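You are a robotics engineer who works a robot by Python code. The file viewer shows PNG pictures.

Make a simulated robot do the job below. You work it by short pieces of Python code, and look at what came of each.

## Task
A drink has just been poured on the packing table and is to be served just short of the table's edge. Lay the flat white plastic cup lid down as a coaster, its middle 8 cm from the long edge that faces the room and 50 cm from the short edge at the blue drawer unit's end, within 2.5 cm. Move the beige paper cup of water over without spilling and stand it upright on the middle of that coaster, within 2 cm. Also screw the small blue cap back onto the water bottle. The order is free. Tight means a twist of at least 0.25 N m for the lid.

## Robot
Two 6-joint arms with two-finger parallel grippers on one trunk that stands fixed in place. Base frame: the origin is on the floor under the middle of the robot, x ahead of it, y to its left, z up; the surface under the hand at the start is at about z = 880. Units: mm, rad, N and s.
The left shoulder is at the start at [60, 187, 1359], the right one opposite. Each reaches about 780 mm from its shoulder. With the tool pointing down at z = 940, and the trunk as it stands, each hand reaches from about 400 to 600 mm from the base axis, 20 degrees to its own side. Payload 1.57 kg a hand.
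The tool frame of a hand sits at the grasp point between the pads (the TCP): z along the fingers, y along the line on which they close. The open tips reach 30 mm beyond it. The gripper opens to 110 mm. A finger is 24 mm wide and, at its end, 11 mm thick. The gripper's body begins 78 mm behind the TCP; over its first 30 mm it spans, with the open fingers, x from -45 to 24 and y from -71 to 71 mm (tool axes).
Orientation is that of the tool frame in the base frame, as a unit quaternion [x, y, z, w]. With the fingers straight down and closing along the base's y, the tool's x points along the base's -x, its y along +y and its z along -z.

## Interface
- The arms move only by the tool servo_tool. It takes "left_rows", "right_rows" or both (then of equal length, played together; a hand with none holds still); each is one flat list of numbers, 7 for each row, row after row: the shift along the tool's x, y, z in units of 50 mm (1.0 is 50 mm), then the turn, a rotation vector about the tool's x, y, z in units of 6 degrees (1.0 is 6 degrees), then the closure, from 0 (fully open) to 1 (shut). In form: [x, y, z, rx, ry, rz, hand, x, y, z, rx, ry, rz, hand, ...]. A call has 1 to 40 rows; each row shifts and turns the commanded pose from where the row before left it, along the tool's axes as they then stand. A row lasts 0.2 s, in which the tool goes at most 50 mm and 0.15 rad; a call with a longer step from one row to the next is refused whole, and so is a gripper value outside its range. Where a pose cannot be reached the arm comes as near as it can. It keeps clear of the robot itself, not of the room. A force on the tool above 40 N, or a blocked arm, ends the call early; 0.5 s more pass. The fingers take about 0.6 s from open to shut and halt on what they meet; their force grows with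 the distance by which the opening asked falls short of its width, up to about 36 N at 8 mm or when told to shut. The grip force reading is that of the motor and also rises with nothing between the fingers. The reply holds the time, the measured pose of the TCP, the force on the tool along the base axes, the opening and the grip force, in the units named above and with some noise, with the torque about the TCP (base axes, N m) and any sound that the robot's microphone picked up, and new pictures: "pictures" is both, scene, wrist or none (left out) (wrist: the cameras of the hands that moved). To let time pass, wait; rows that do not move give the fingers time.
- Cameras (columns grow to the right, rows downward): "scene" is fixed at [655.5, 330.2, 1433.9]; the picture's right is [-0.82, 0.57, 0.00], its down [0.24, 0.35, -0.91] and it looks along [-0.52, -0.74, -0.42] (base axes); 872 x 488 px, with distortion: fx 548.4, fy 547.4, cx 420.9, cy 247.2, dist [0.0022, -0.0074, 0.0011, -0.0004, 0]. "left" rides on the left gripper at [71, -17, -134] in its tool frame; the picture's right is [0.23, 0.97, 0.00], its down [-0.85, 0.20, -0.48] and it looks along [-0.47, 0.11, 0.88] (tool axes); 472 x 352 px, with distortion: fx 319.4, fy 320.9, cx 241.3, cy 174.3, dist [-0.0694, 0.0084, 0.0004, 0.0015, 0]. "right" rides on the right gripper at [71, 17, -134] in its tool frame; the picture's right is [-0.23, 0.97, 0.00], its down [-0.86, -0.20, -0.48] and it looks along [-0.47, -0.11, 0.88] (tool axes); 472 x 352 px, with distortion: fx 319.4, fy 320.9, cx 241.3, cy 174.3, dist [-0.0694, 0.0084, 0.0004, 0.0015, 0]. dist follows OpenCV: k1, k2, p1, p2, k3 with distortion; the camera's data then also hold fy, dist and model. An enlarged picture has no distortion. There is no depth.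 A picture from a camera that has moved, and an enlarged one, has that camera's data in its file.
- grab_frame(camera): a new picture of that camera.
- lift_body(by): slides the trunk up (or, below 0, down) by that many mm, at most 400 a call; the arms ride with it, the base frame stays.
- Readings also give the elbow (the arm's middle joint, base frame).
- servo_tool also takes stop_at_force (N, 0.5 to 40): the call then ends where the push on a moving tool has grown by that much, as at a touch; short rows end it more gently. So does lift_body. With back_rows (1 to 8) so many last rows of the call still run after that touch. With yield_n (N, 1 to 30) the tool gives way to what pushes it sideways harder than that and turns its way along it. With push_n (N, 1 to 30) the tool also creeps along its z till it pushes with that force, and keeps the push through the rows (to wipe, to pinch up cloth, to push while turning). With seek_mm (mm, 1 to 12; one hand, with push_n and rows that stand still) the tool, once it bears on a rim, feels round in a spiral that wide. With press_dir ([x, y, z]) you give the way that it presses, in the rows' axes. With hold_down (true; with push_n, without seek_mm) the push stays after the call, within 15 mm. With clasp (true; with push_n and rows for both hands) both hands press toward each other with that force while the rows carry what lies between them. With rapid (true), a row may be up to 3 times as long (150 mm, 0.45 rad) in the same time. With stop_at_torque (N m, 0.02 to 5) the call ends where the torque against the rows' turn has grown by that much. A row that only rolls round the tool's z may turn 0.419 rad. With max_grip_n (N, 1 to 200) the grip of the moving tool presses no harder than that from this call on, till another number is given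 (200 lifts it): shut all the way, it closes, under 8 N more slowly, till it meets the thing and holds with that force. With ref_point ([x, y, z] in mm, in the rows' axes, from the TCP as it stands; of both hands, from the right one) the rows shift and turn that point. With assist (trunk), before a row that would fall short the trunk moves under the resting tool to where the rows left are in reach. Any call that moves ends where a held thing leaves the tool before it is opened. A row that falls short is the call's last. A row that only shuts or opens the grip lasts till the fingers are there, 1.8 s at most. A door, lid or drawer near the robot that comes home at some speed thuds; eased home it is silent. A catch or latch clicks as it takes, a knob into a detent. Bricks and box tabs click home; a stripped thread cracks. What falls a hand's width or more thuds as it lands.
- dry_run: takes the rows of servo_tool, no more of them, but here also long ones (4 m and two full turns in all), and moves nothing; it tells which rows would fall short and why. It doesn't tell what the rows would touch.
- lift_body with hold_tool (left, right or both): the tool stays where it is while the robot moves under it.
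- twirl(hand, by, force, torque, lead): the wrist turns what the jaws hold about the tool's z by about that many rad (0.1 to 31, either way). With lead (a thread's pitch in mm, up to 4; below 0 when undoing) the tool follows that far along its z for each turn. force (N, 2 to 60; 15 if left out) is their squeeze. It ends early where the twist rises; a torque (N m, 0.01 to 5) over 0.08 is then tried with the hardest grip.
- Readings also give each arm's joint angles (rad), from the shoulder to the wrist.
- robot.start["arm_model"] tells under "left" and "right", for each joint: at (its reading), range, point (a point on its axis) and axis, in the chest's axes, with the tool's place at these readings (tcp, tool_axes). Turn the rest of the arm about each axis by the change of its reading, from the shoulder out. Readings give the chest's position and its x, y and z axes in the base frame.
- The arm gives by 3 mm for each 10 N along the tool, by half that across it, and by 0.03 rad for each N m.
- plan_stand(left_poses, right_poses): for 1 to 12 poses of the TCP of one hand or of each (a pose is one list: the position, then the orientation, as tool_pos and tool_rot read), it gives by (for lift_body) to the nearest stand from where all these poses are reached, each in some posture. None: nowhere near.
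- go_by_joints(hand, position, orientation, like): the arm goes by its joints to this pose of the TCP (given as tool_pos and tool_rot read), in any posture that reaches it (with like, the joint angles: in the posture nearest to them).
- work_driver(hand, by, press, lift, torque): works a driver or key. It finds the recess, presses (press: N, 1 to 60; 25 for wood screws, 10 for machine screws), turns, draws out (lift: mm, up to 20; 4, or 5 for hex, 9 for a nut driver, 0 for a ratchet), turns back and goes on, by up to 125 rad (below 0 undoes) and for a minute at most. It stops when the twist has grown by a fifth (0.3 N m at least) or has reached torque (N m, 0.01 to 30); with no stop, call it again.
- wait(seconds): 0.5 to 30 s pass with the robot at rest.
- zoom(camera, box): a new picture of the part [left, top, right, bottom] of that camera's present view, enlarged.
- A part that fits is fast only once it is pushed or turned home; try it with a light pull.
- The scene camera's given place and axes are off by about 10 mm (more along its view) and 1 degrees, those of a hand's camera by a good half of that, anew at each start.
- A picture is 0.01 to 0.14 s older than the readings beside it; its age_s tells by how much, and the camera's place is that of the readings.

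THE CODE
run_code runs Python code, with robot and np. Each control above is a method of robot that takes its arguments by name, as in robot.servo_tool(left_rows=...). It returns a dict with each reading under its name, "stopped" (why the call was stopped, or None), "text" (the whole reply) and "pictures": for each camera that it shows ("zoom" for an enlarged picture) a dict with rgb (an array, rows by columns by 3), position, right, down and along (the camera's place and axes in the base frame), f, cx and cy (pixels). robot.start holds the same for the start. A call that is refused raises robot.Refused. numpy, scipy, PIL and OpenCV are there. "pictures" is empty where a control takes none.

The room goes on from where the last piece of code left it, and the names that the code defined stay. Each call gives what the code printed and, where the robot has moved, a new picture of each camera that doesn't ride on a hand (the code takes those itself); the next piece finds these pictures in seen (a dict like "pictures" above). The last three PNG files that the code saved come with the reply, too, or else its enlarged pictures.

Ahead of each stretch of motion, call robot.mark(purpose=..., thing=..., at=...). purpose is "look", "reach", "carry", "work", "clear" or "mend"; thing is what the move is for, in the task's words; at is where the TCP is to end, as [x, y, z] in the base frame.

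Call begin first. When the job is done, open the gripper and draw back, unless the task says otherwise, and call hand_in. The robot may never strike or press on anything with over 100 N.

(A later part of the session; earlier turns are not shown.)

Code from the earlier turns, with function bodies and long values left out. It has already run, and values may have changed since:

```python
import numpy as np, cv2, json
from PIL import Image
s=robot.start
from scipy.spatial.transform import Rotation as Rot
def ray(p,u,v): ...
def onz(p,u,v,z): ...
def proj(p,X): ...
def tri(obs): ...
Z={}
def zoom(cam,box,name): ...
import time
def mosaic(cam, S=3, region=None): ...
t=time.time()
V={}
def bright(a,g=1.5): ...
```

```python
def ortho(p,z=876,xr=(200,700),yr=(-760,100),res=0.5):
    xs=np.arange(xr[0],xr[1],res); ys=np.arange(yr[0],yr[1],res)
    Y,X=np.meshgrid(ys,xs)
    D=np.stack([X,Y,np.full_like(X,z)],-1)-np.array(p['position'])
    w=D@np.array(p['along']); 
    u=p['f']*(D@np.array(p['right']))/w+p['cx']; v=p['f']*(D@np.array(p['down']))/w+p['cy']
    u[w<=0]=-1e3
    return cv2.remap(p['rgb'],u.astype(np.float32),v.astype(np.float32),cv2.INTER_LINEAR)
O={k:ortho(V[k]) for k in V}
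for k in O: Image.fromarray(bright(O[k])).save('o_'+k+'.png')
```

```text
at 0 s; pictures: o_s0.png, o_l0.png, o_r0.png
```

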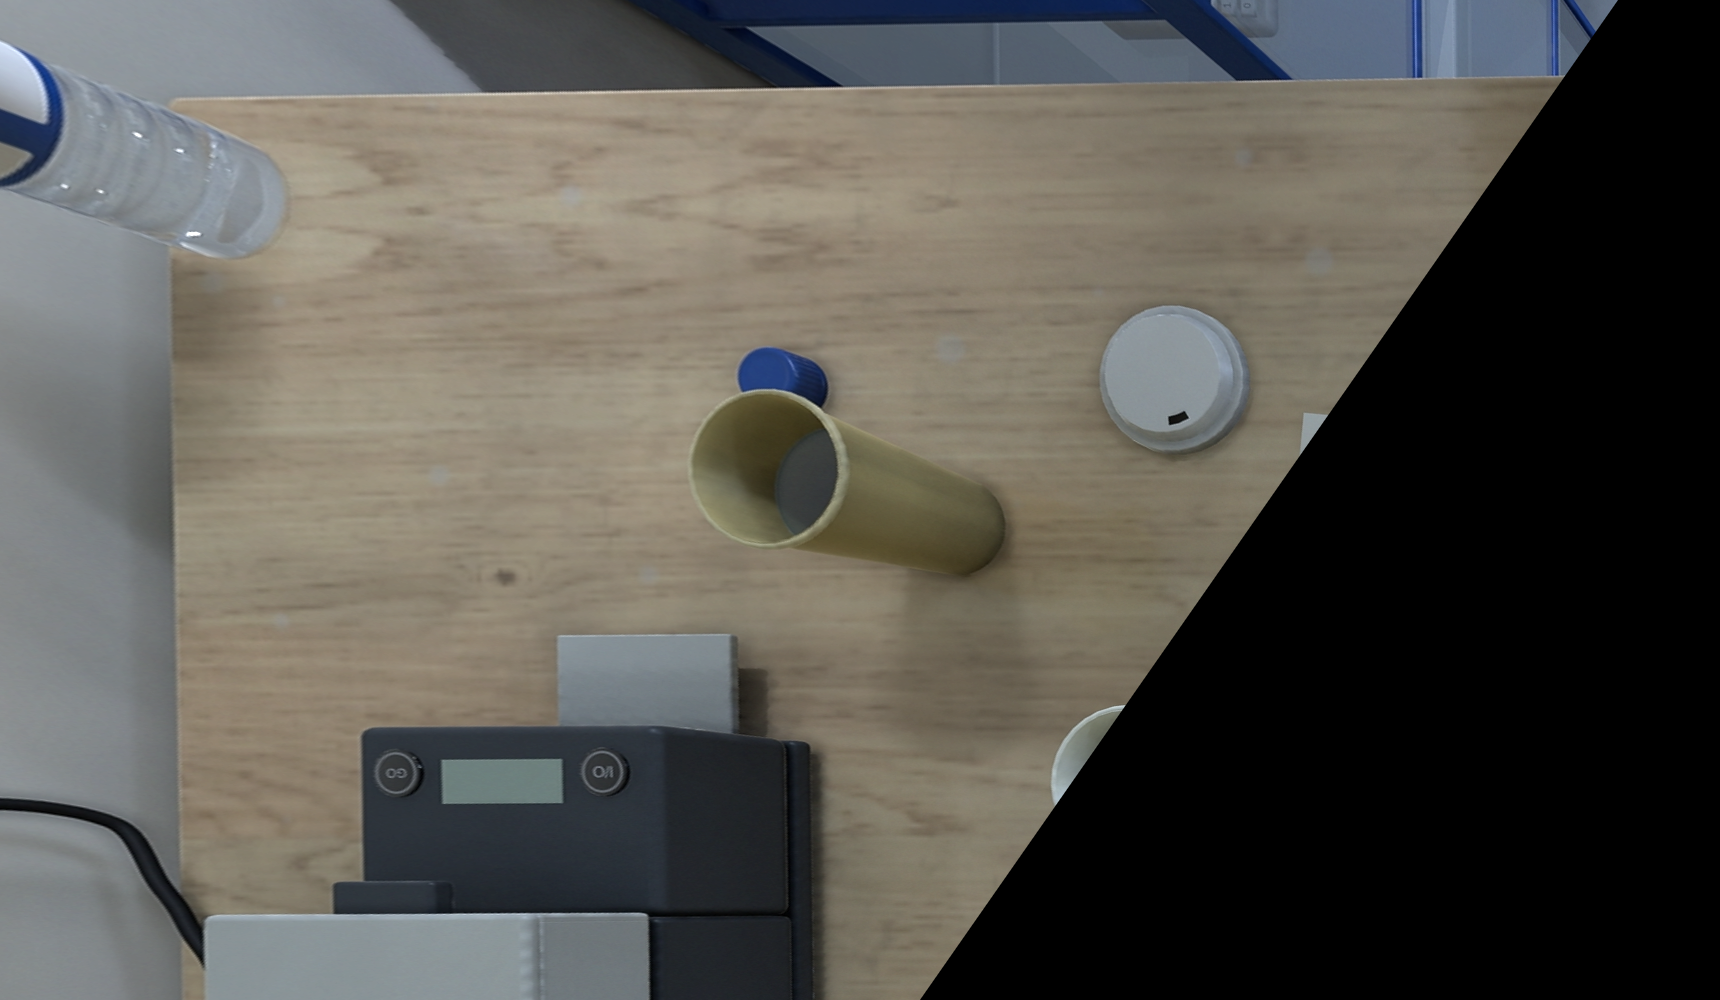

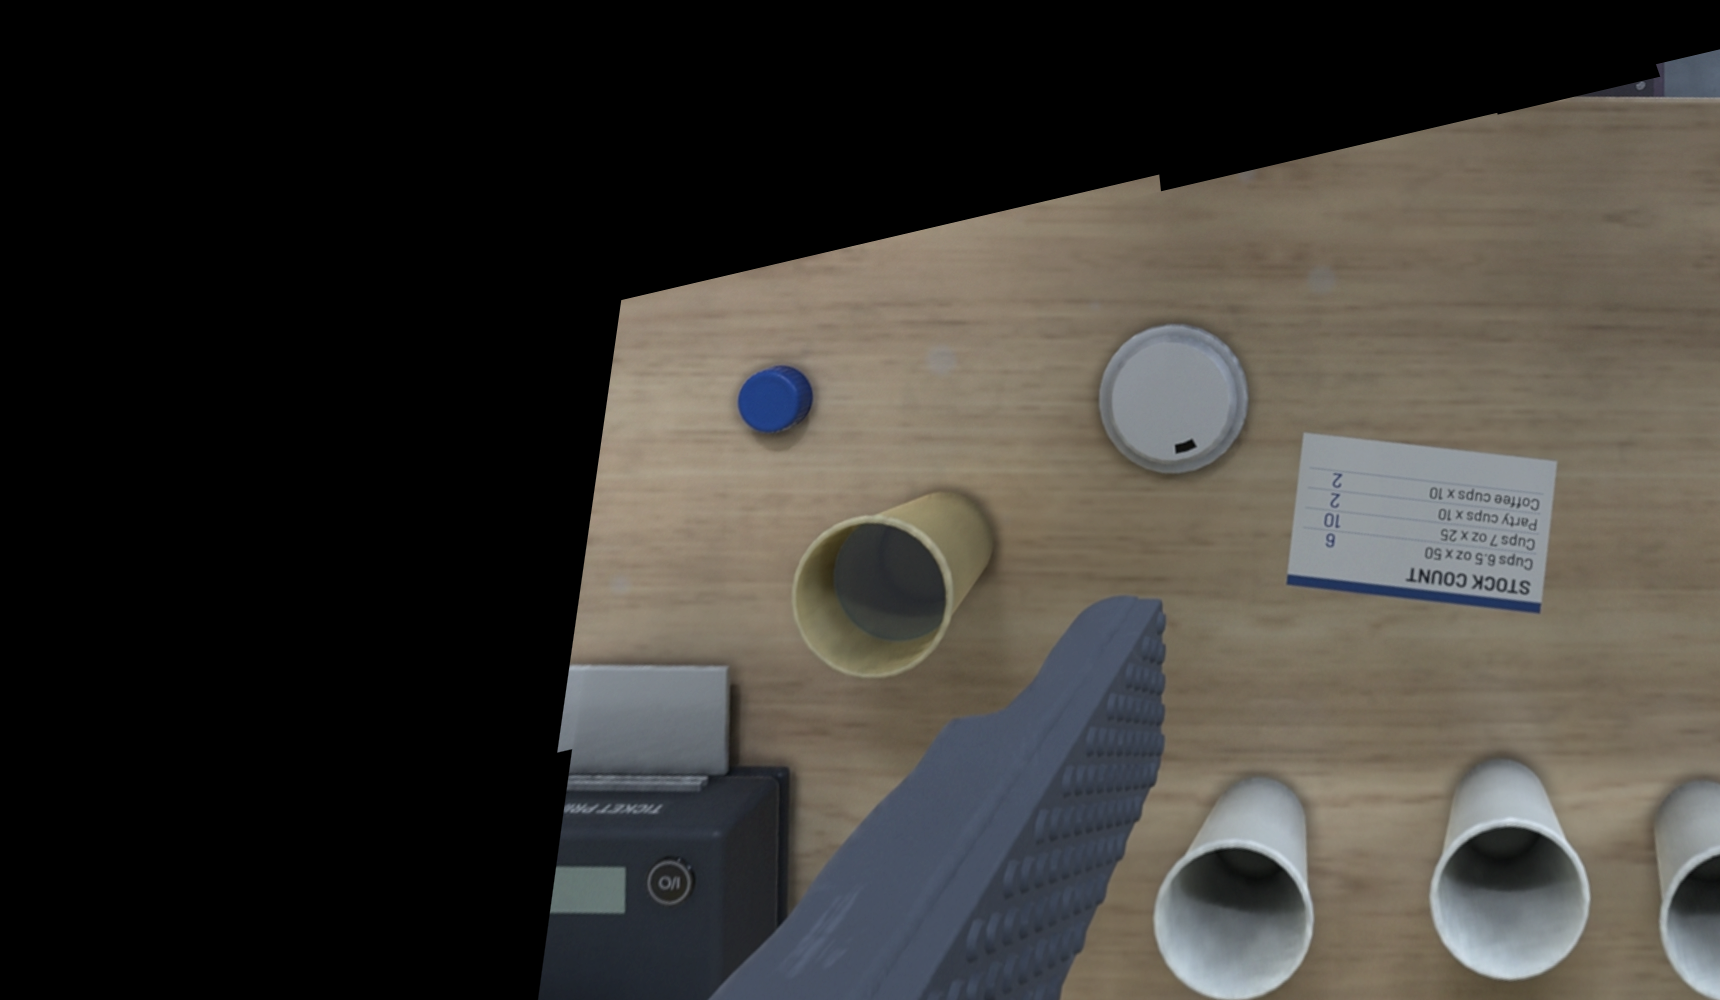

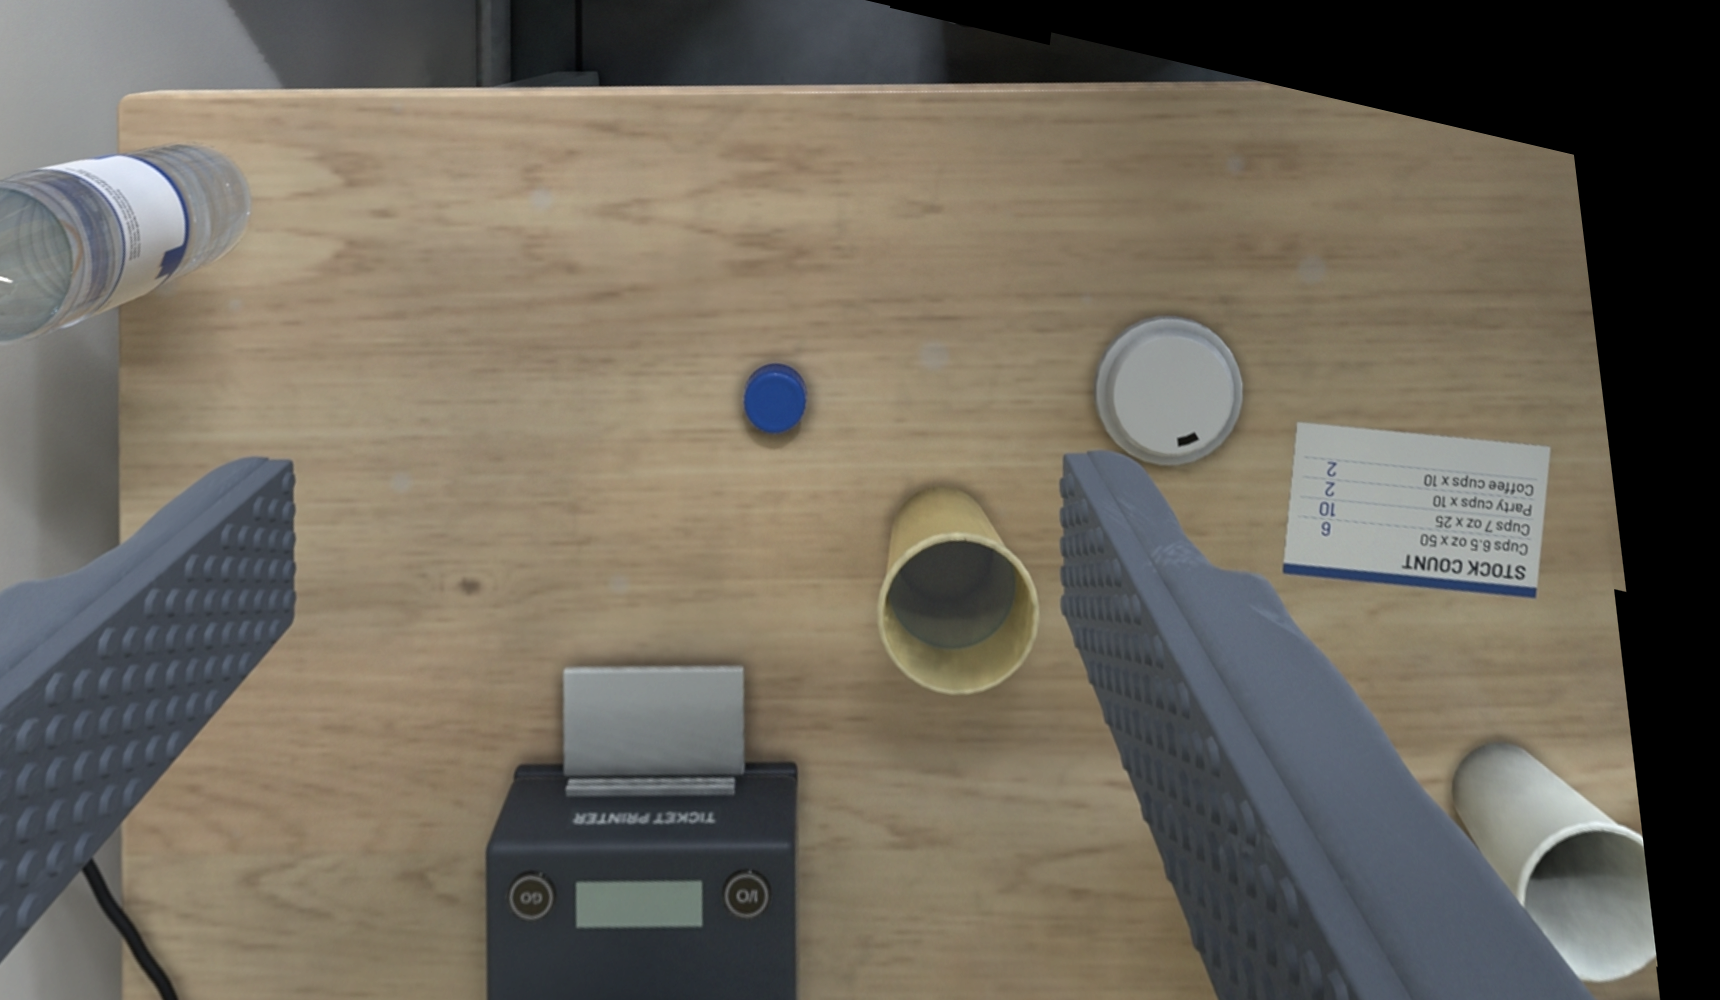

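```python
def crop(p,cx,cy,hw=60,hh=60,s=4,g=1.8,pts=None):
    a=bright(p['rgb'],g); x0,y0=int(cx-hw),int(cy-hh)
    M=np.array([[s,0,-x0*s],[0,s,-y0*s]],float)
    o=cv2.warpAffine(a,M,(2*hw*s,2*hh*s),flags=cv2.INTER_CUBIC)
    step=20 if s>=3 else 50
    for x in range((x0//step+1)*step,x0+2*hw,step):
        cv2.line(o,((x-x0)*s,0),((x-x0)*s,6),(255,255,0),1); cv2.putText(o,str(x),((x-x0)*s-15,18),0,0.38,(255,255,0),1)
    for y in range((y0//step+1)*step,y0+2*hh,step):
        cv2.line(o,(0,(y-y0)*s),(6,(y-y0)*s),(255,255,0),1); cv2.putText(o,str(y),(8,(y-y0)*s+4),0,0.38,(255,255,0),1)
    if pts is not None:
        for u,v in pts: cv2.circle(o,(int(round((u-x0)*s)),int(round((v-y0)*s))),1,(255,0,0),-1)
    return o
def T(r,h): return np.array(r[h+'_tool_pos'],float),Rot.from_quat(r[h+'_tool_rot']).as_matrix()
tips=np.array([[12,-55,30],[-12,-55,30],[12,55,30],[-12,55,30.]])
pl,Rl=T(s,'left');pr,Rr=T(s,'right')
a=proj(V['l0'],pl+tips@Rl.T);b=proj(V['r0'],pr+tips@Rr.T);c=proj(V['s0'],pl+tips@Rl.T);d=proj(V['s0'],pr+tips@Rr.T)
print(a,b,c,d)
row1=np.hstack([crop(V['l0'],480,455,55,80,4,pts=a),crop(V['l0'],1070,585,55,80,4,pts=a),crop(V['r0'],490,585,55,80,4,pts=b),crop(V['r0'],1075,460,55,80,4,pts=b)])
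row2=np.hstack([crop(V['s0'],1290,440,55,40,4,pts=c),crop(V['s0'],1555,525,55,40,4,pts=c),crop(V['s0'],1008,305,55,40,4,pts=d),crop(V['s0'],1130,340,55,40,4,pts=d)])
Image.fromarray(np.vstack([row1,row2])).save('tips.png')
r=robot.grab_frame(camera='left'); print(r.keys()); print(r['text'])
```

```text
[[ 492.69  383.15]
 [ 481.91  504.18]
 [1077.08  511.49]
 [1032.9   617.34]] [[ 484.23  511.17]
 [ 529.25  618.36]
 [1075.09  380.71]
 [1086.22  503.42]] [[1352.3   428.74]
 [1292.01  439.73]
 [1599.19  511.74]
 [1534.67  527.16]] [[1046.7   286.51]
 [1003.4   291.26]
 [1162.74  320.18]
 [1116.56  326.05]]
dict_keys(['stopped', 'text', 'taken', 'pictures'])
taken
at 0 s; pictures: tips.png
```

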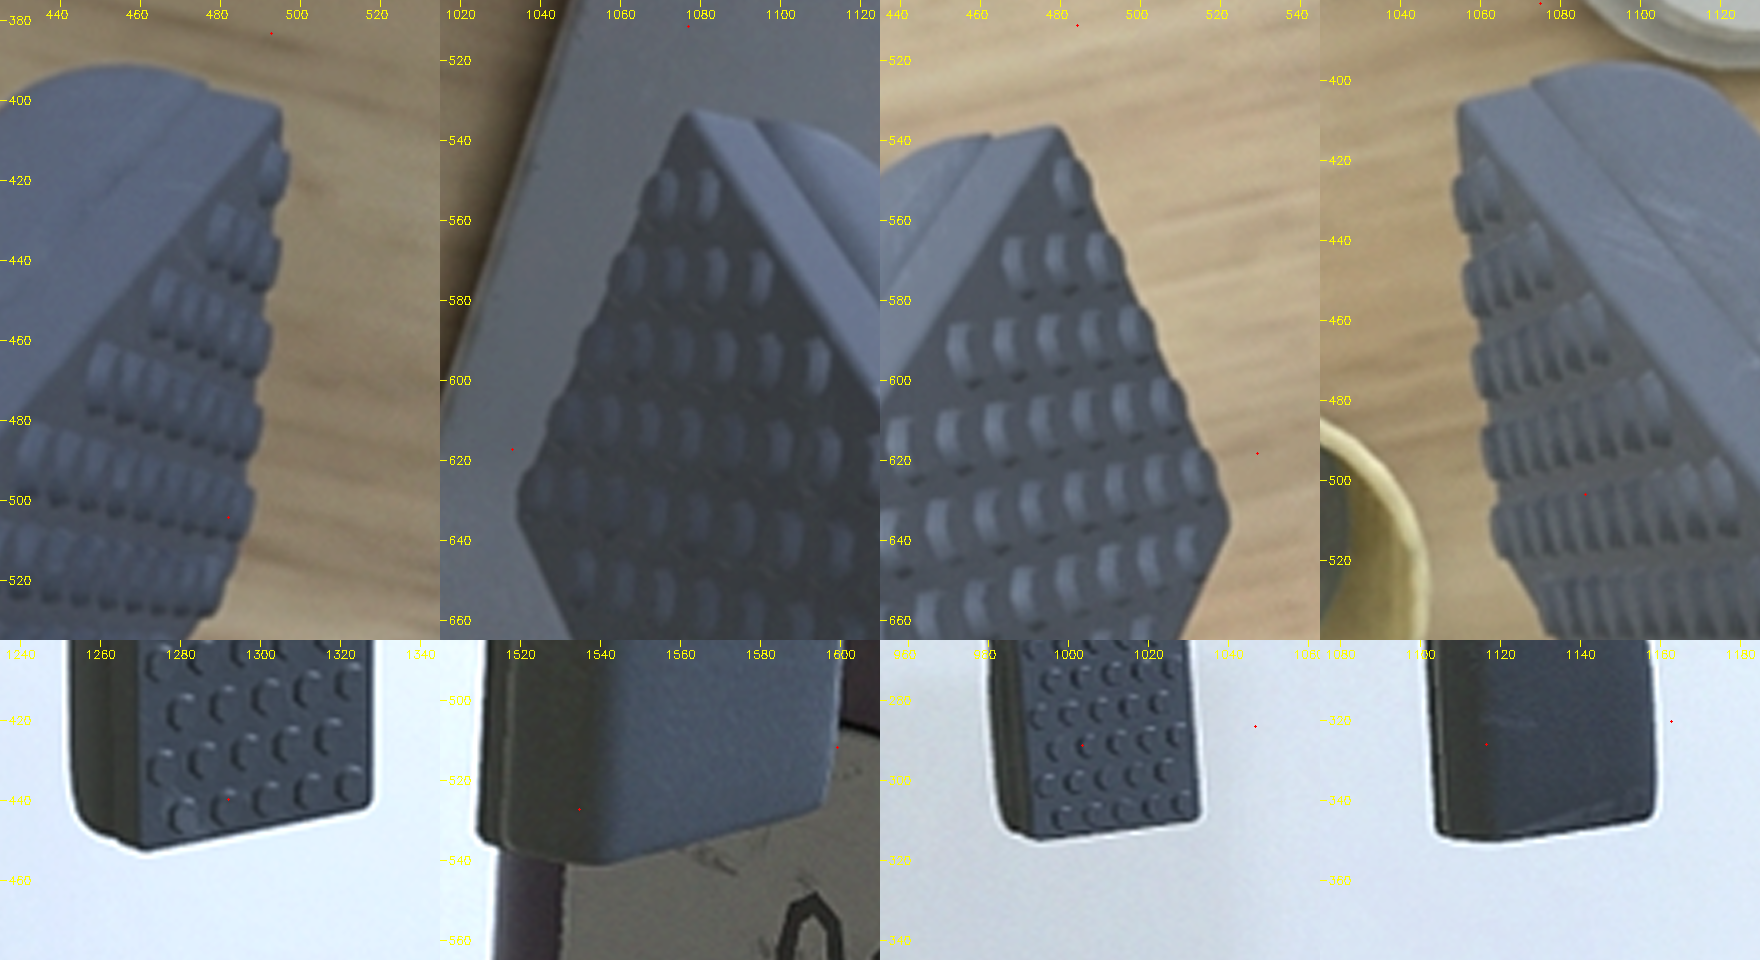

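```python
from scipy.optimize import least_squares
CAMS=['scene','left','right']
CORR={c:np.zeros(6) for c in CAMS}; VCORR={}
ZT=876.
def corrected(p,c=None,vc=None):
    if c is None: c=CORR[p['cam']]
    if vc is not None: c=c+vc
    R=np.stack([p['right'],p['down'],p['along']],1).astype(float)
    U,_,Vt=np.linalg.svd(R);R=U@Vt
    R2=R@Rot.from_rotvec(c[3:]).as_matrix()
    q=dict(p);q['position']=np.array(p['position'])+R@c[:3];q['right'],q['down'],q['along']=R2.T
    return q
def C(k): return corrected(V[k],None,VCORR.get(k))
def fproj(p,X):
    D=np.atleast_2d(X)-p['position'];w=D@p['along']
    return np.stack([p['f']*(D@p['right'])/w+p['cx'],p['f']*(D@p['down'])/w+p['cy']],1)
def fonz(p,uv,z):
    uv=np.atleast_2d(np.array(uv,float))
    r=p['along']+np.outer((uv[:,0]-p['cx'])/p['f'],p['right'])+np.outer((uv[:,1]-p['cy'])/p['f'],p['down'])
    return p['position']+r*((z-p['position'][2])/r[:,2])[:,None]
def woodmask(o):
    f=cv2.GaussianBlur(o,(0,0),1).astype(float)+1e-3
    rg=f[...,0]/f[...,1]; bg=f[...,2]/f[...,1]
    return ((rg>1.085)&(rg<1.4)&(bg>0.63)&(bg<0.92)&(f[...,1]>35)).astype(np.uint8)
def match(a,b,xr=(250,700),yr=(-700,150),sr=60,hw=36,step=45,thr=0.6):
    pa,pb=C(a),C(b);res=0.5
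    A=ortho(pa,ZT,xr,yr);B=ortho(pb,ZT,xr,yr)
    ma,mb=woodmask(A),woodmask(B)
    def hp(o,m):
        g=np.log(cv2.cvtColor(o,cv2.COLOR_RGB2GRAY).astype(np.float32)+5);m=cv2.erode(m,np.ones((5,5))).astype(np.float32)
        lo=cv2.GaussianBlur(g*m,(0,0),8)/np.maximum(cv2.GaussianBlur(m,(0,0),8),1e-3)
        return cv2.GaussianBlur((g-lo)*m,(0,0),1.3)
    A=hp(A,ma);B=hp(B,mb);out=[]
    Bp=np.pad(B,sr)
    for i in range(hw,A.shape[0]-hw,step):
        for j in range(hw,A.shape[1]-hw,step):
            if ma[i-hw:i+hw,j-hw:j+hw].mean()<0.93: continue
            t=A[i-hw:i+hw,j-hw:j+hw]; w=Bp[i-hw:i+hw+2*sr,j-hw:j+hw+2*sr]
            if np.abs(w).max()<1e-4: continue
            c=cv2.matchTemplate(w+np.random.randn(*w.shape).astype(np.float32)*1e-4,t,cv2.TM_CCOEFF_NORMED)
            _,mx,_,(x,y)=cv2.minMaxLoc(c)
            if mx<thr or x in(0,2*sr) or y in(0,2*sr): continue
            i2,j2=i+y-sr,j+x-sr
            if i2<hw or j2<hw or mb[i2-hw:i2+hw,j2-hw:j2+hw].mean()<0.93: continue
            dx=0.5*(c[y,x-1]-c[y,x+1])/(c[y,x-1]-2*mx+c[y,x+1]);dy=0.5*(c[y-1,x]-c[y+1,x])/(c[y-1,x]-2*mx+c[y+1,x])
            Xa=[xr[0]+i*res,yr[0]+j*res,ZT];Xb=[xr[0]+(i2+dy)*res,yr[0]+(j2+dx)*res,ZT]
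            out.append(np.r_[fproj(pa,np.array(Xa))[0],fproj(pb,np.array(Xb))[0]])
    return np.array(out).reshape(-1,4)
MT={}
for a,b in [('s0','r0'),('s0','l0'),('l0','r0')]:
    MT[a,b]=match(a,b);print(a,b,len(MT[a,b]))
# robot points: (view, tcp, R, sign x, sign y, uv)
RP=[('l0',pl,Rl,1,-1,(495.5,401)),('l0',pl,Rl,1,1,(1077,532)),('l0',pl,Rl,-1,1,(1033,633)),
    ('r0',pr,Rr,1,-1,(480,536)),('r0',pr,Rr,-1,-1,(523,636)),('r0',pr,Rr,1,1,(1053.5,406)),
    ('s0',pl,Rl,1,-1,(1328,442.5)),('s0',pl,Rl,-1,-1,(1270,453)),('s0',pl,Rl,-1,1,(1509,535.5)),
    ('s0',pr,Rr,1,-1,(1033,310)),('s0',pr,Rr,-1,-1,(991,315)),('s0',pr,Rr,-1,1,(1104,349.5))]
SCR={'l0':(pl,Rl,np.array([(210,789),(516,842),(1178,958),(1421,1000)])),'r0':(pr,Rr,np.array([(134,1011),(370,970),(1010,858),(1305,807)]))}
k_=2616/2576
FP=[[('s0',1056*k_,1332*k_),('l0',526.5,286),('r0',1154,373.5)],
    [('s0',498*k_,1140*k_),('l0',112.5,518.5),('r0',871,727.5)],
    [('s0',456*k_,1044.5*k_),('r0',733.5,754.5)]]
ZPRIOR=(880,5)
def BA(verbose=True):
    global ZT
    names=[k for k in V if any(k in m for m in MT)]
    hv=[k for k in names if V[k]['cam']!='scene']
    def unpack(x):
        cc={c:x[6*i:6*i+6]*np.r_[1,1,1,.001,.001,.001] for i,c in enumerate(CAMS)}
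        vc={k:x[26+6*i:32+6*i]*np.r_[1,1,1,.001,.001,.001] for i,k in enumerate(hv)}
        return cc,vc,{k:corrected(V[k],cc[V[k]['cam']],vc.get(k)) for k in names}
    def f(x,parts=False):
        cc,vc,P=unpack(x);z=x[18];R={}
        R['prior']=np.r_[x[:6]/np.r_[8,8,14,14,14,14],x[6:12]/np.r_[4,4,6,8,8,8],x[12:18]/np.r_[4,4,6,8,8,8],(z-ZPRIOR[0])/ZPRIOR[1],(x[19:22]-[11.6,55.3,30])/[.6,.4,.7],x[26:]/np.tile([.3,.3,.3,.7,.7,.7],len(hv))]
        for (a,b),m in MT.items():
            if len(m)==0: continue
            d=(fonz(P[a],m[:,:2],z)-fonz(P[b],m[:,2:],z))[:,:2]/[0.4,0.7]
            R[a+b]=(d/np.sqrt(np.sqrt(1+(d**2).sum(1,keepdims=True)))).ravel()
        R['tips']=np.concatenate([(fproj(P[v],p+Rm@(x[19:22]*[sx,sy,1]))[0]-uv)/2 for v,p,Rm,sx,sy,uv in RP])
        pts=np.array([[x[22],y,x[23]] for y in(-x[24],-x[25],x[25],x[24])])
        R['scr']=np.concatenate([((fproj(P[v],p+pts@Rm.T)-uv)/4).ravel() for v,(p,Rm,uv) in SCR.items()])
        e=[]
        for ob in FP:
            X,_=tri([(P[v],u,w) for v,u,w in ob])
            e+= [(fproj(P[v],X)[0]-[u,w])/1.0 for v,u,w in ob]
        R['free']=np.concatenate(e)
        return R if parts else np.concatenate(list(R.values()))
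    x0=np.r_[np.concatenate([CORR[c]*np.r_[1,1,1,1000,1000,1000] for c in CAMS]),ZT,11.6,55.3,30,20,-85,45,25,np.zeros(6*len(hv))]
    for it in range(3):
        o=least_squares(f,x0);x0=o.x
        cc,vc,P=unpack(o.x)
        for (a,b),m in list(MT.items()):
            if len(m)==0: continue
            d=np.linalg.norm((fonz(P[a],m[:,:2],o.x[18])-fonz(P[b],m[:,2:],o.x[18])),axis=1)
            if it<2: MT[a,b]=m[d<(3,1.5)[it]]
    CORR.update(cc);VCORR.update(vc);ZT=o.x[18]
    sd=np.sqrt(np.diag(np.linalg.inv(o.jac.T@o.jac)))
    if verbose:
        for i,c in enumerate(CAMS): print(c,o.x[6*i:6*i+6],'+-',sd[6*i:6*i+6])
        print('ZT',ZT,sd[18],'tips',o.x[19:22],'scr',o.x[22:26])
        print({k:(len(v),round(float(np.sqrt((v**2).mean())),2)) for k,v in f(o.x,True).items()})
BA()
O={k:ortho(C(k),ZT,(200,700),(-760,300),0.6) for k in V}
st=np.stack([O[k] for k in O]).astype(float);m=(st.sum(-1,keepdims=True)>0)
Image.fromarray(bright(st.sum(0)/np.maximum(m.sum(0),1))).save('blend.png')
```

```text
s0 r0 4
s0 l0 0
l0 r0 33
scene [ 6.06  3.9  -8.32 13.09 -1.7  14.9 ] +- [1.36 1.46 2.9  2.29 2.18 2.28]
left [-1.05 -0.04 -2.45 15.82  3.86 -5.06] +- [0.4  0.68 1.11 2.84 1.42 1.45]
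right [ 3.28 -2.78 -6.04  4.44 -5.74  6.81] +- [0.43 0.64 1.1  2.42 1.49 1.5 ]
ZT 879.9044364581807 1.650374516248241 tips [11.7  55.62 30.04] scr [ 23.03 -86.46  45.9   25.19]
{'prior': (34, 0.6), 's0r0': (8, 0.37), 'l0r0': (62, 0.28), 'tips': (24, 0.38), 'scr': (16, 0.32), 'free': (16, 0.21)}
at 0 s; pictures: blend.png
```

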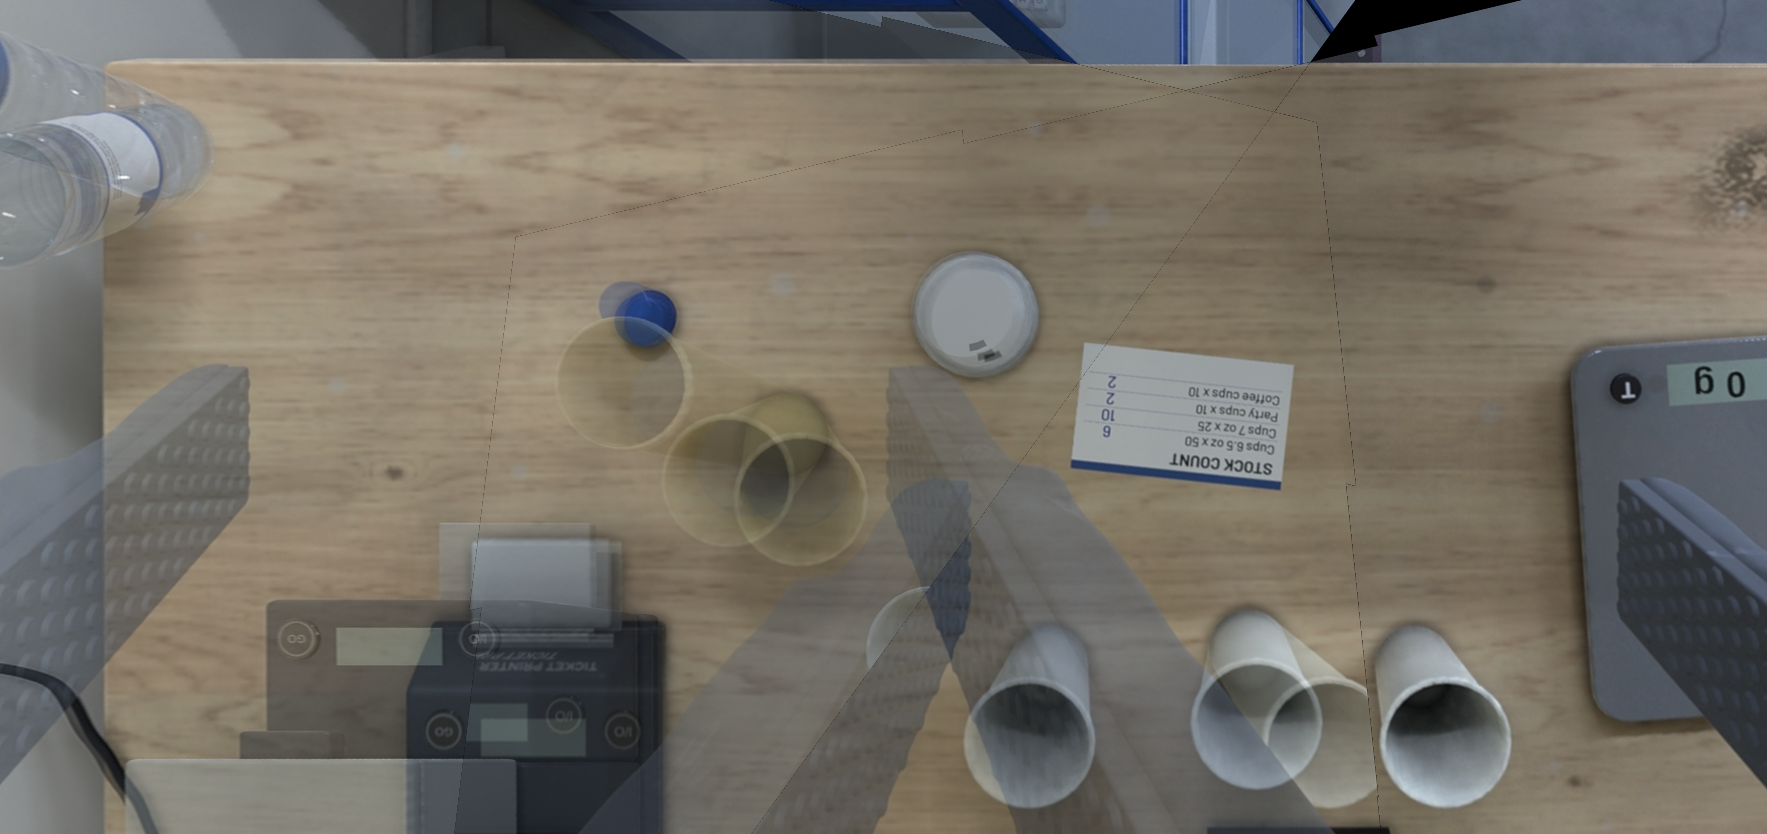

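```python
def woodmask(o):
    f=cv2.GaussianBlur(o,(0,0),1.5).astype(float)+1e-3
    rg=f[...,0]/f[...,1]; bg=f[...,2]/f[...,1]
    return ((rg>1.04)&(rg<1.4)&(bg>0.66)&(bg<0.95)&(f[...,1]>35)).astype(np.uint8)
for a,b in [('s0','r0'),('s0','l0'),('l0','r0')]:
    MT[a,b]=match(a,b,sr=12,step=55);print(a,b,len(MT[a,b]))
BA()
S0,L0,R0=C('s0'),C('l0'),C('r0')
print('edge long',fonz(R0,[(300,283),(700,172),(1100,63)],ZT),fonz(L0,[(1000,70),(1500,212)],ZT),fonz(S0,np.array([(1100,973),(1600,1407)])*k_,ZT))
print('edge short',fonz(R0,[(240,320),(350,540),(515,865)],ZT),fonz(S0,np.array([(800,845),(400,965)])*k_,ZT))
print('bottle top',tri([(S0,831*k_,571*k_),(R0,114,509)]))
Image.fromarray(np.hstack([crop(S0,865,730,100,170,3),crop(R0,230,430,170,170,3,g=1.5)])).save('a.png')
Image.fromarray(crop(S0,980,1240,230,170,3)).save('b.png')
Image.fromarray(np.hstack([crop(S0,310,850,130,190,2),crop(R0,420,650,190,190,2,g=1.5)])).save('c.png')
```

```text
s0 r0 139
s0 l0 44
l0 r0 79
scene [ 6.39  1.35 -7.79  8.97 -2.75 17.  ] +- [0.77 0.74 1.3  0.41 1.02 0.56]
left [-1.04 -0.39 -2.84 13.69  3.8  -4.88] +- [0.37 0.52 0.81 1.3  1.06 1.19]
right [ 3.35 -3.05 -6.26  2.9  -6.27  7.16] +- [0.38 0.5  0.8  0.94 1.07 1.19]
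ZT 879.0097486132815 0.9988064582764875 tips [11.73 55.68 30.04] scr [ 23.15 -86.48  46.09  25.3 ]
{'prior': (34, 0.59), 's0r0': (278, 0.18), 's0l0': (88, 0.23), 'l0r0': (152, 0.23), 'tips': (24, 0.61), 'scr': (16, 0.42), 'free': (16, 0.2)}
edge long [[ 240.41 -652.31  879.01]
 [ 238.19 -405.23  879.01]
 [ 237.14 -182.62  879.01]] [[239.34  68.95 879.01]
 [240.48 375.29 879.01]] [[ 238.83 -421.8   879.01]
 [ 239.4     2.03  879.01]]
edge short [[ 251.68 -697.75  879.01]
 [ 402.98 -699.02  879.01]
 [ 708.7  -699.57  879.01]] [[ 327.74 -698.78  879.01]
 [ 595.06 -698.5   879.01]]
bottle top (array([ 291.73, -661.65, 1090.63]), [0.23480899898740124, 0.234808998987414])
at 0 s; pictures: a.png, b.png, c.png
```

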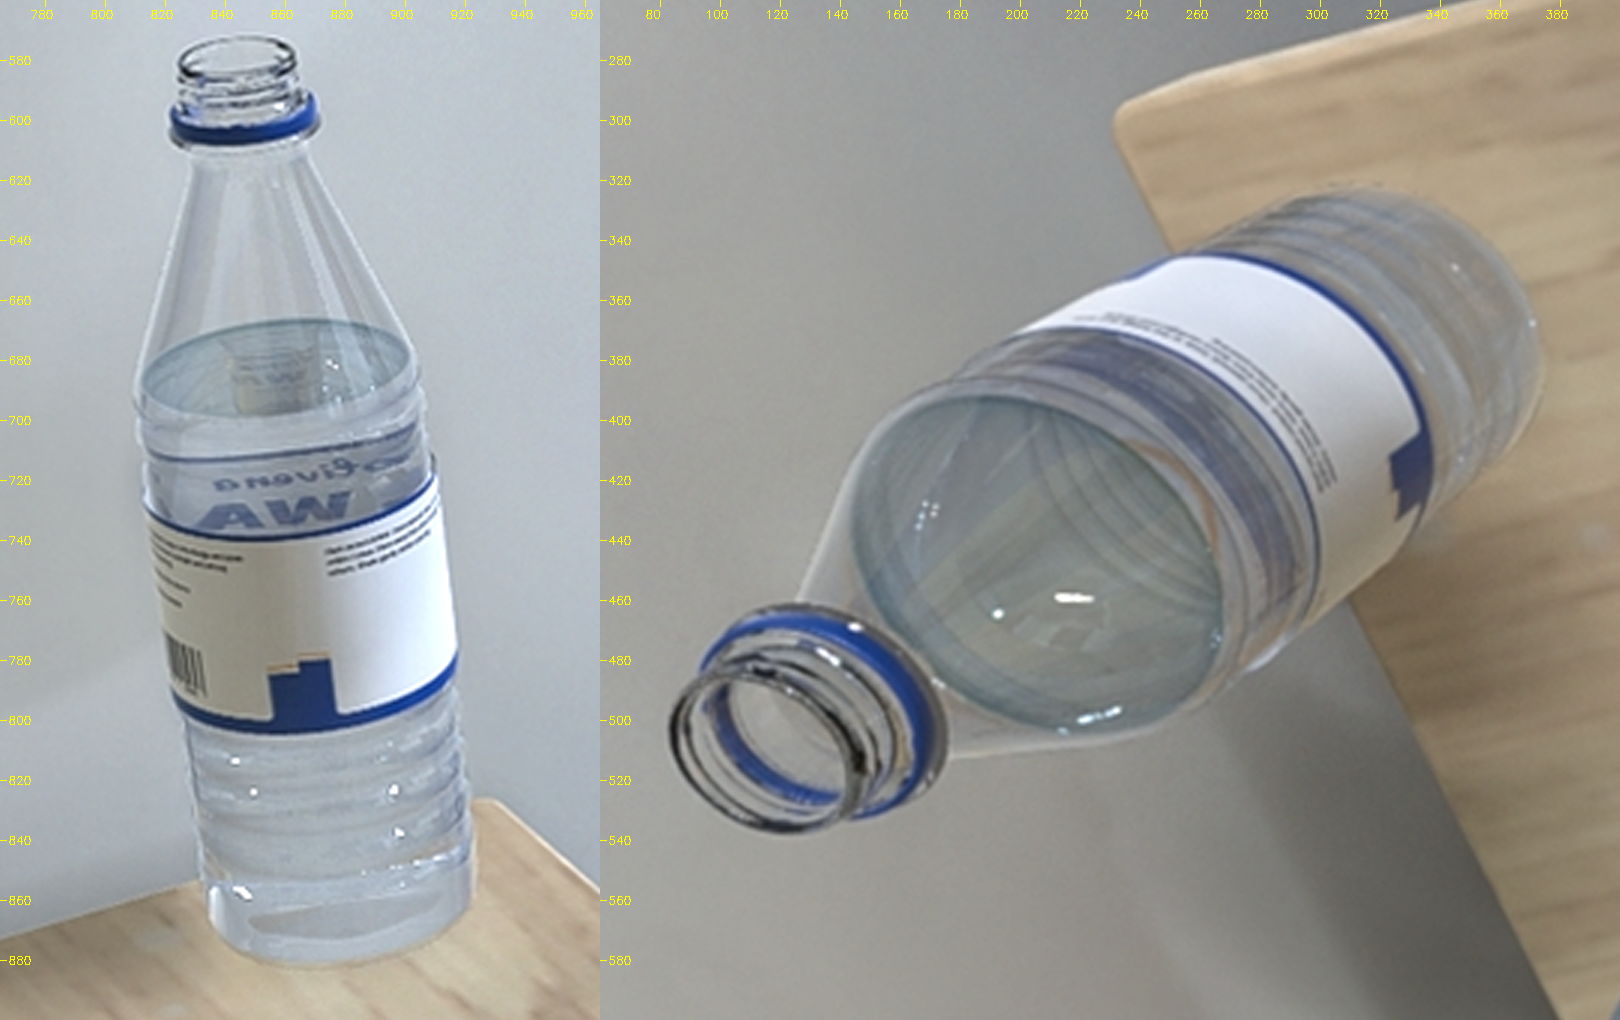

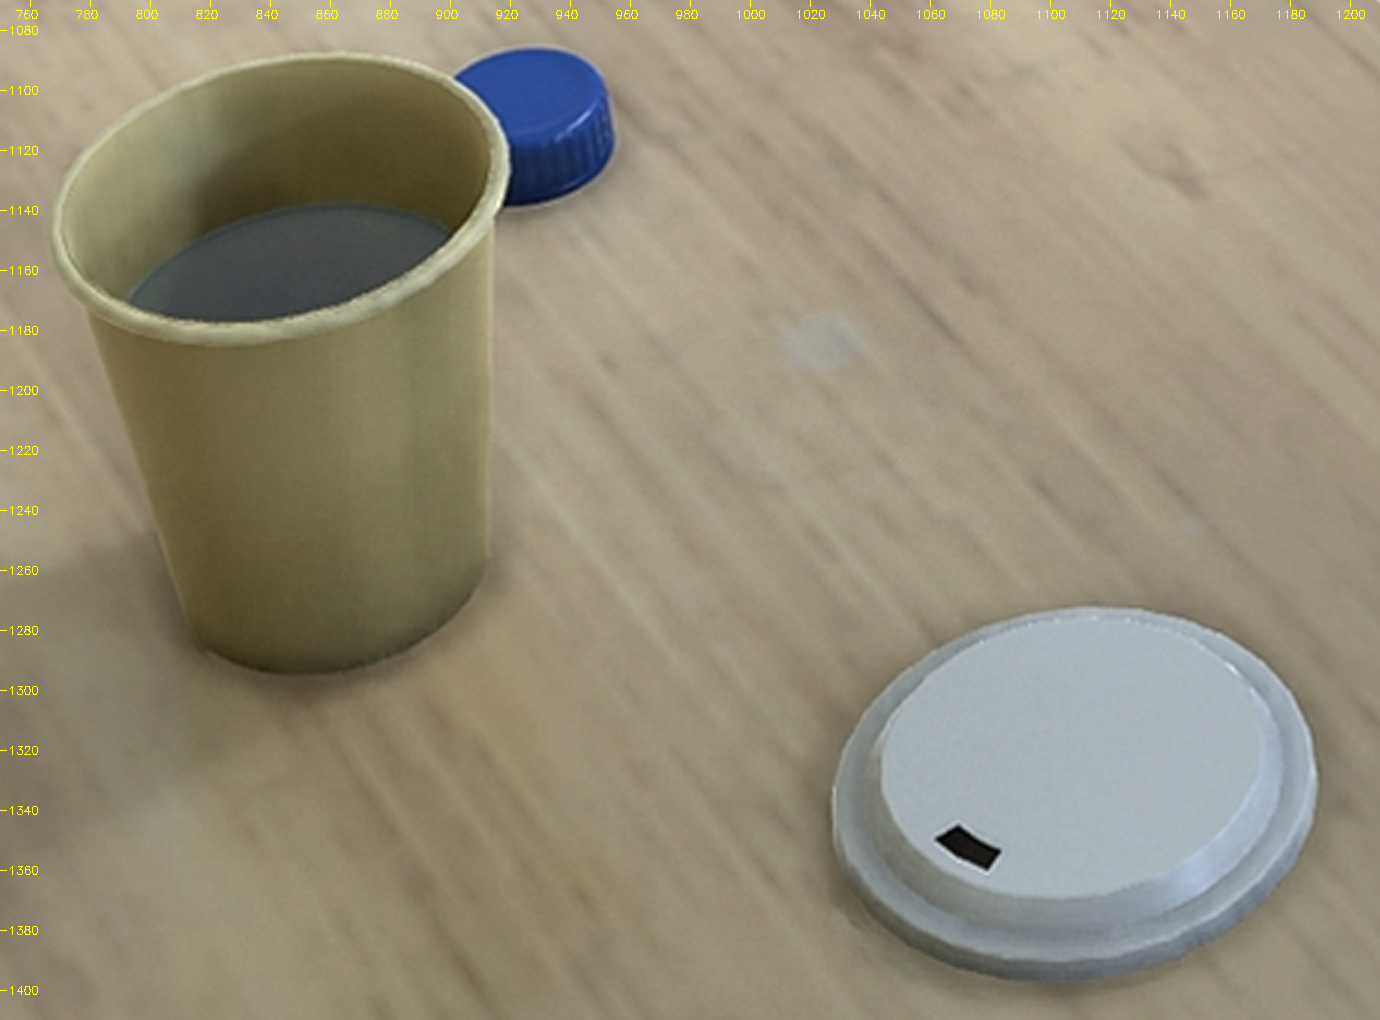

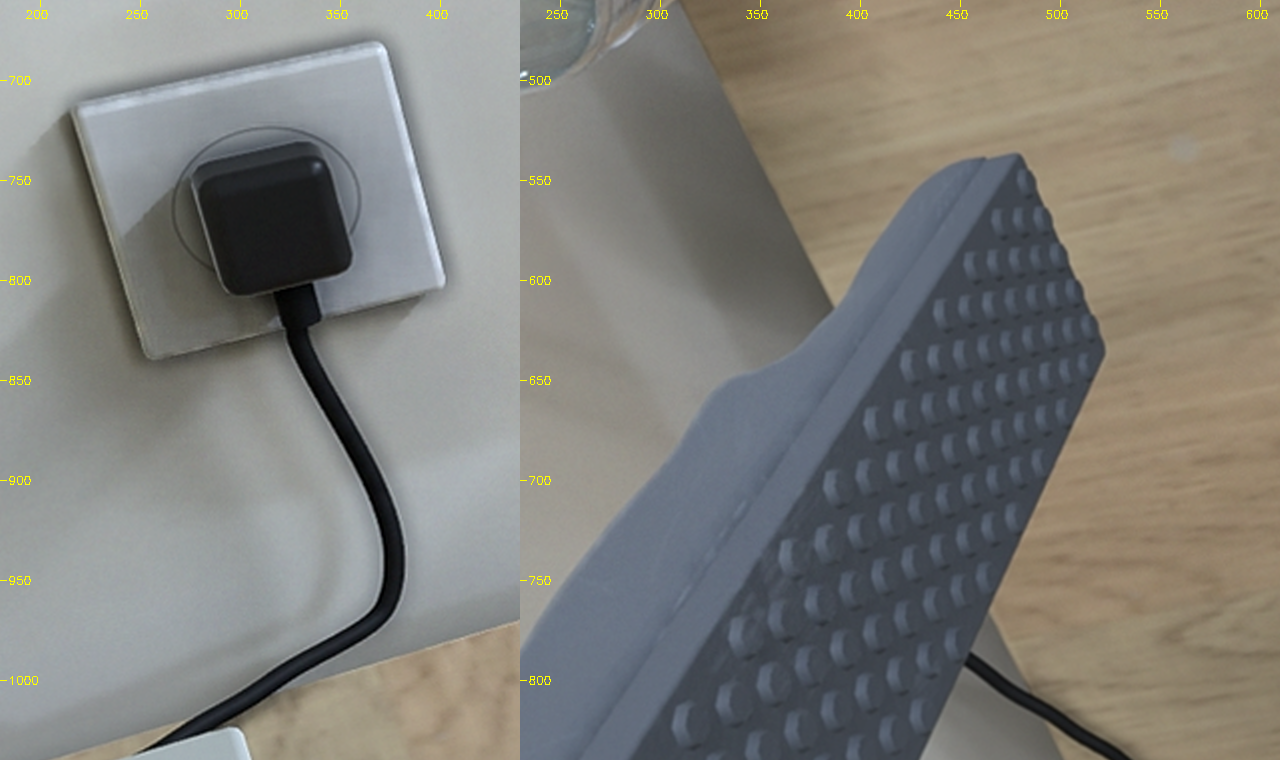

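```python
def fitcirc(obs,x0,fix={}):
    free=[i for i in range(4) if i not in fix]
    def full(x):
        c=np.zeros(4);c[free]=x
        for i,v in fix.items(): c[i]=v
        return c
    def f(x):
        c=full(x)
        return np.concatenate([np.linalg.norm(fonz(p,uv,c[2])[:,:2]-c[:2],axis=1)-c[3] for p,uv in obs])
    o=least_squares(f,np.array(x0,float)[free]);return full(o.x),np.abs(o.fun).max()
def cp(pts,x0,y0,s): return np.array(pts,float)/s+[x0,y0]
B=lambda pts:cp(pts,750,1070,3)
cup=fitcirc([(S0,B([(52,230),(330,52),(510,170),(230,346),(140,105),(420,290)])),(L0,[(195,333),(275,410),(329,358),(245,281)]),(R0,[(928,534),(987,586),(1047,528),(985,479)])],[466,-288,955,35]);print('cup rim',cup)
cup=cup[0]
print('cup base',fitcirc([(S0,B([(195,643),(300,674),(420,645),(483,580)]))],[466,-288,ZT,25],{2:ZT}))
print('water',fitcirc([(S0,B([(128,298),(200,237),(330,202),(450,232)])),(R0,[(937,532),(976,560),(1025,520)]),(L0,[(228,325),(290,388)])],[466,-288,930,30]))
print('lid top',fitcirc([(S0,B([(880,770),(1090,618),(1262,740),(1050,897)])),(R0,[(1090,345),(1140,285),(1191,330),(1135,389)]),(L0,[(467,235),(515,190),(571,245),(524,297)])],[390,-175,888,30]))
print('lid rim top',fitcirc([(S0,B([(833,800),(1090,606),(1316,765),(1060,960),(900,905),(1250,875),(1230,648),(930,660)])),(R0,[(1076,345),(1199,325),(1130,397)]),(L0,[(457,235),(585,246),(527,308)])],[390,-175,884,37]))
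print('lid bottom',fitcirc([(S0,B([(1060,981),(900,928),(1250,900),(1180,950),(970,968)]))],[390,-175,ZT,37],{2:ZT}))
A_=lambda pts:cp(pts,765,560,3); A2=lambda pts:cp(np.array(pts)-[600,0],60,260,3)
bt=fitcirc([(S0,A_([(177,65),(240,36),(298,53),(235,84)])),(R0,A2([(669,730),(745,668),(866,770),(790,835)]))],[291,-661,1090,13]);print('mouth',bt);bt=bt[0]
fx={0:bt[0],1:bt[1]}
for n,pts in dict(bluetop=[(170,115),(240,131),(316,98)],bluebot=[(171,127),(243,145),(318,110)],flange=[(168,135),(243,154),(322,118)],neck=[(196,158),(250,168),(300,147)],water=[(141,385),(270,416),(413,352),(280,319)],shoulder=[(134,400),(280,438),(421,370)],labtop=[(143,500),(280,537),(438,465)],labbot=[(172,695),(300,735),(459,665)],base=[(210,915),(330,965),(473,885)]).items():
    print(n,fitcirc([(S0,A_(pts))],[0,0,1000,20],fx))
# wall from the socket plate (80..86 mm square) and the cable
def ony(p,u,v,y):
    o,r=ray(p,u,v);return o+r*(y-o[1])/r[1]
for y in(-700,-720,-740,-760):
    q=[ony(S0,u,v,y) for u,v in[(219,716),(373,685),(403,803),(253,840)]];print(y,q[0],np.linalg.norm(q[0]-q[1]),np.linalg.norm(q[1]-q[2]), 'drawer back corner',ony(S0,1126*k_,722*k_,y))
for z in(860,900,920,950): print(z,fonz(S0,np.array([(1126,722),(1467,624),(1797,762),(1427,915)])*k_,z)[:,:2].ravel())
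zoom('right',[232,100,276,138],'zcap_r');zoom('left',[22,20,66,58],'zcap_l');zoom('right',[0,0,200,110],'zwall');
```

```text
cup rim (array([ 461.05, -288.02,  954.04,   35.21]), np.float64(1.180764624029628))
cup base (array([ 461.13, -289.5 ,  879.01,   25.49]), np.float64(0.47104010052909473))
water (array([ 461.88, -288.36,  930.84,   27.85]), np.float64(0.7239825838628242))
lid top (array([ 389.06, -173.94,  887.21,   29.72]), np.float64(2.4984423021815907))
lid rim top (array([ 389.72, -173.97,  883.19,   36.06]), np.float64(1.6445831191404636))
lid bottom (array([ 391.59, -171.18,  879.01,   32.77]), np.float64(0.17098448593274895))
mouth (array([ 292.27, -660.51, 1091.16,   13.96]), np.float64(2.745409556962283))
bluetop (array([ 292.27, -660.51, 1051.26,   82.24]), np.float64(12.87725907151453))
bluebot (array([ 292.27, -660.51, 1049.1 ,   79.31]), np.float64(13.857414937614692))
flange (array([ 292.27, -660.51, 1046.22,   81.77]), np.float64(14.36383004582946))
neck (array([ 292.27, -660.51, 1042.46,   75.9 ]), np.float64(8.081943031100053))
water (array([ 292.27, -660.51, 1018.72,   29.65]), np.float64(0.5593157219869234))
shoulder (array([ 292.27, -660.51,  964.81,  116.15]), np.float64(26.6950118960321))
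labtop (array([ 292.27, -660.51,  991.19,   32.81]), np.float64(0.07348245677346199))
labbot (array([ 292.27, -660.51,  942.26,   32.61]), np.float64(0.1935022020031738))
base (array([ 292.27, -660.51, 1435.96, 1064.21]), np.float64(0.0))
-700 [ 650.37 -700.   1074.78] 79.06064727899117 77.71612010944503 drawer back corner [  48.7  -700.    900.73]
-720 [ 650.29 -720.   1067.84] 80.58087566543063 79.21049507272356 drawer back corner [  37.05 -720.    890.43]
-740 [ 650.2  -740.   1060.89] 82.10110405186984 80.70487003600186 drawer back corner [  25.4  -740.    880.14]
-760 [ 650.12 -760.   1053.95] 83.62133243830917 82.19924499928017 drawer back corner [  13.75 -760.    869.85]
860 [   2.6  -779.14 -394.92 -777.32 -391.79 -378.47    7.37 -376.21]
900 [  47.88 -701.41 -322.03 -699.71 -319.12 -328.57   52.32 -326.46]
920 [  70.52 -662.54 -285.59 -660.91 -282.78 -303.62   74.8  -301.59]
950 [ 104.49 -604.25 -230.92 -602.71 -228.28 -266.19  108.51 -264.27]
zcap_r (351, 472, 3) 2935.6 118.7 683.0
zcap_l (351, 472, 3) 2639.6 1943.1 1339.6
zwall (351, 472, 3) 696.0 562.3 418.6
at 0 s; pictures: zcap_r.png, zcap_l.png, zwall.png
```

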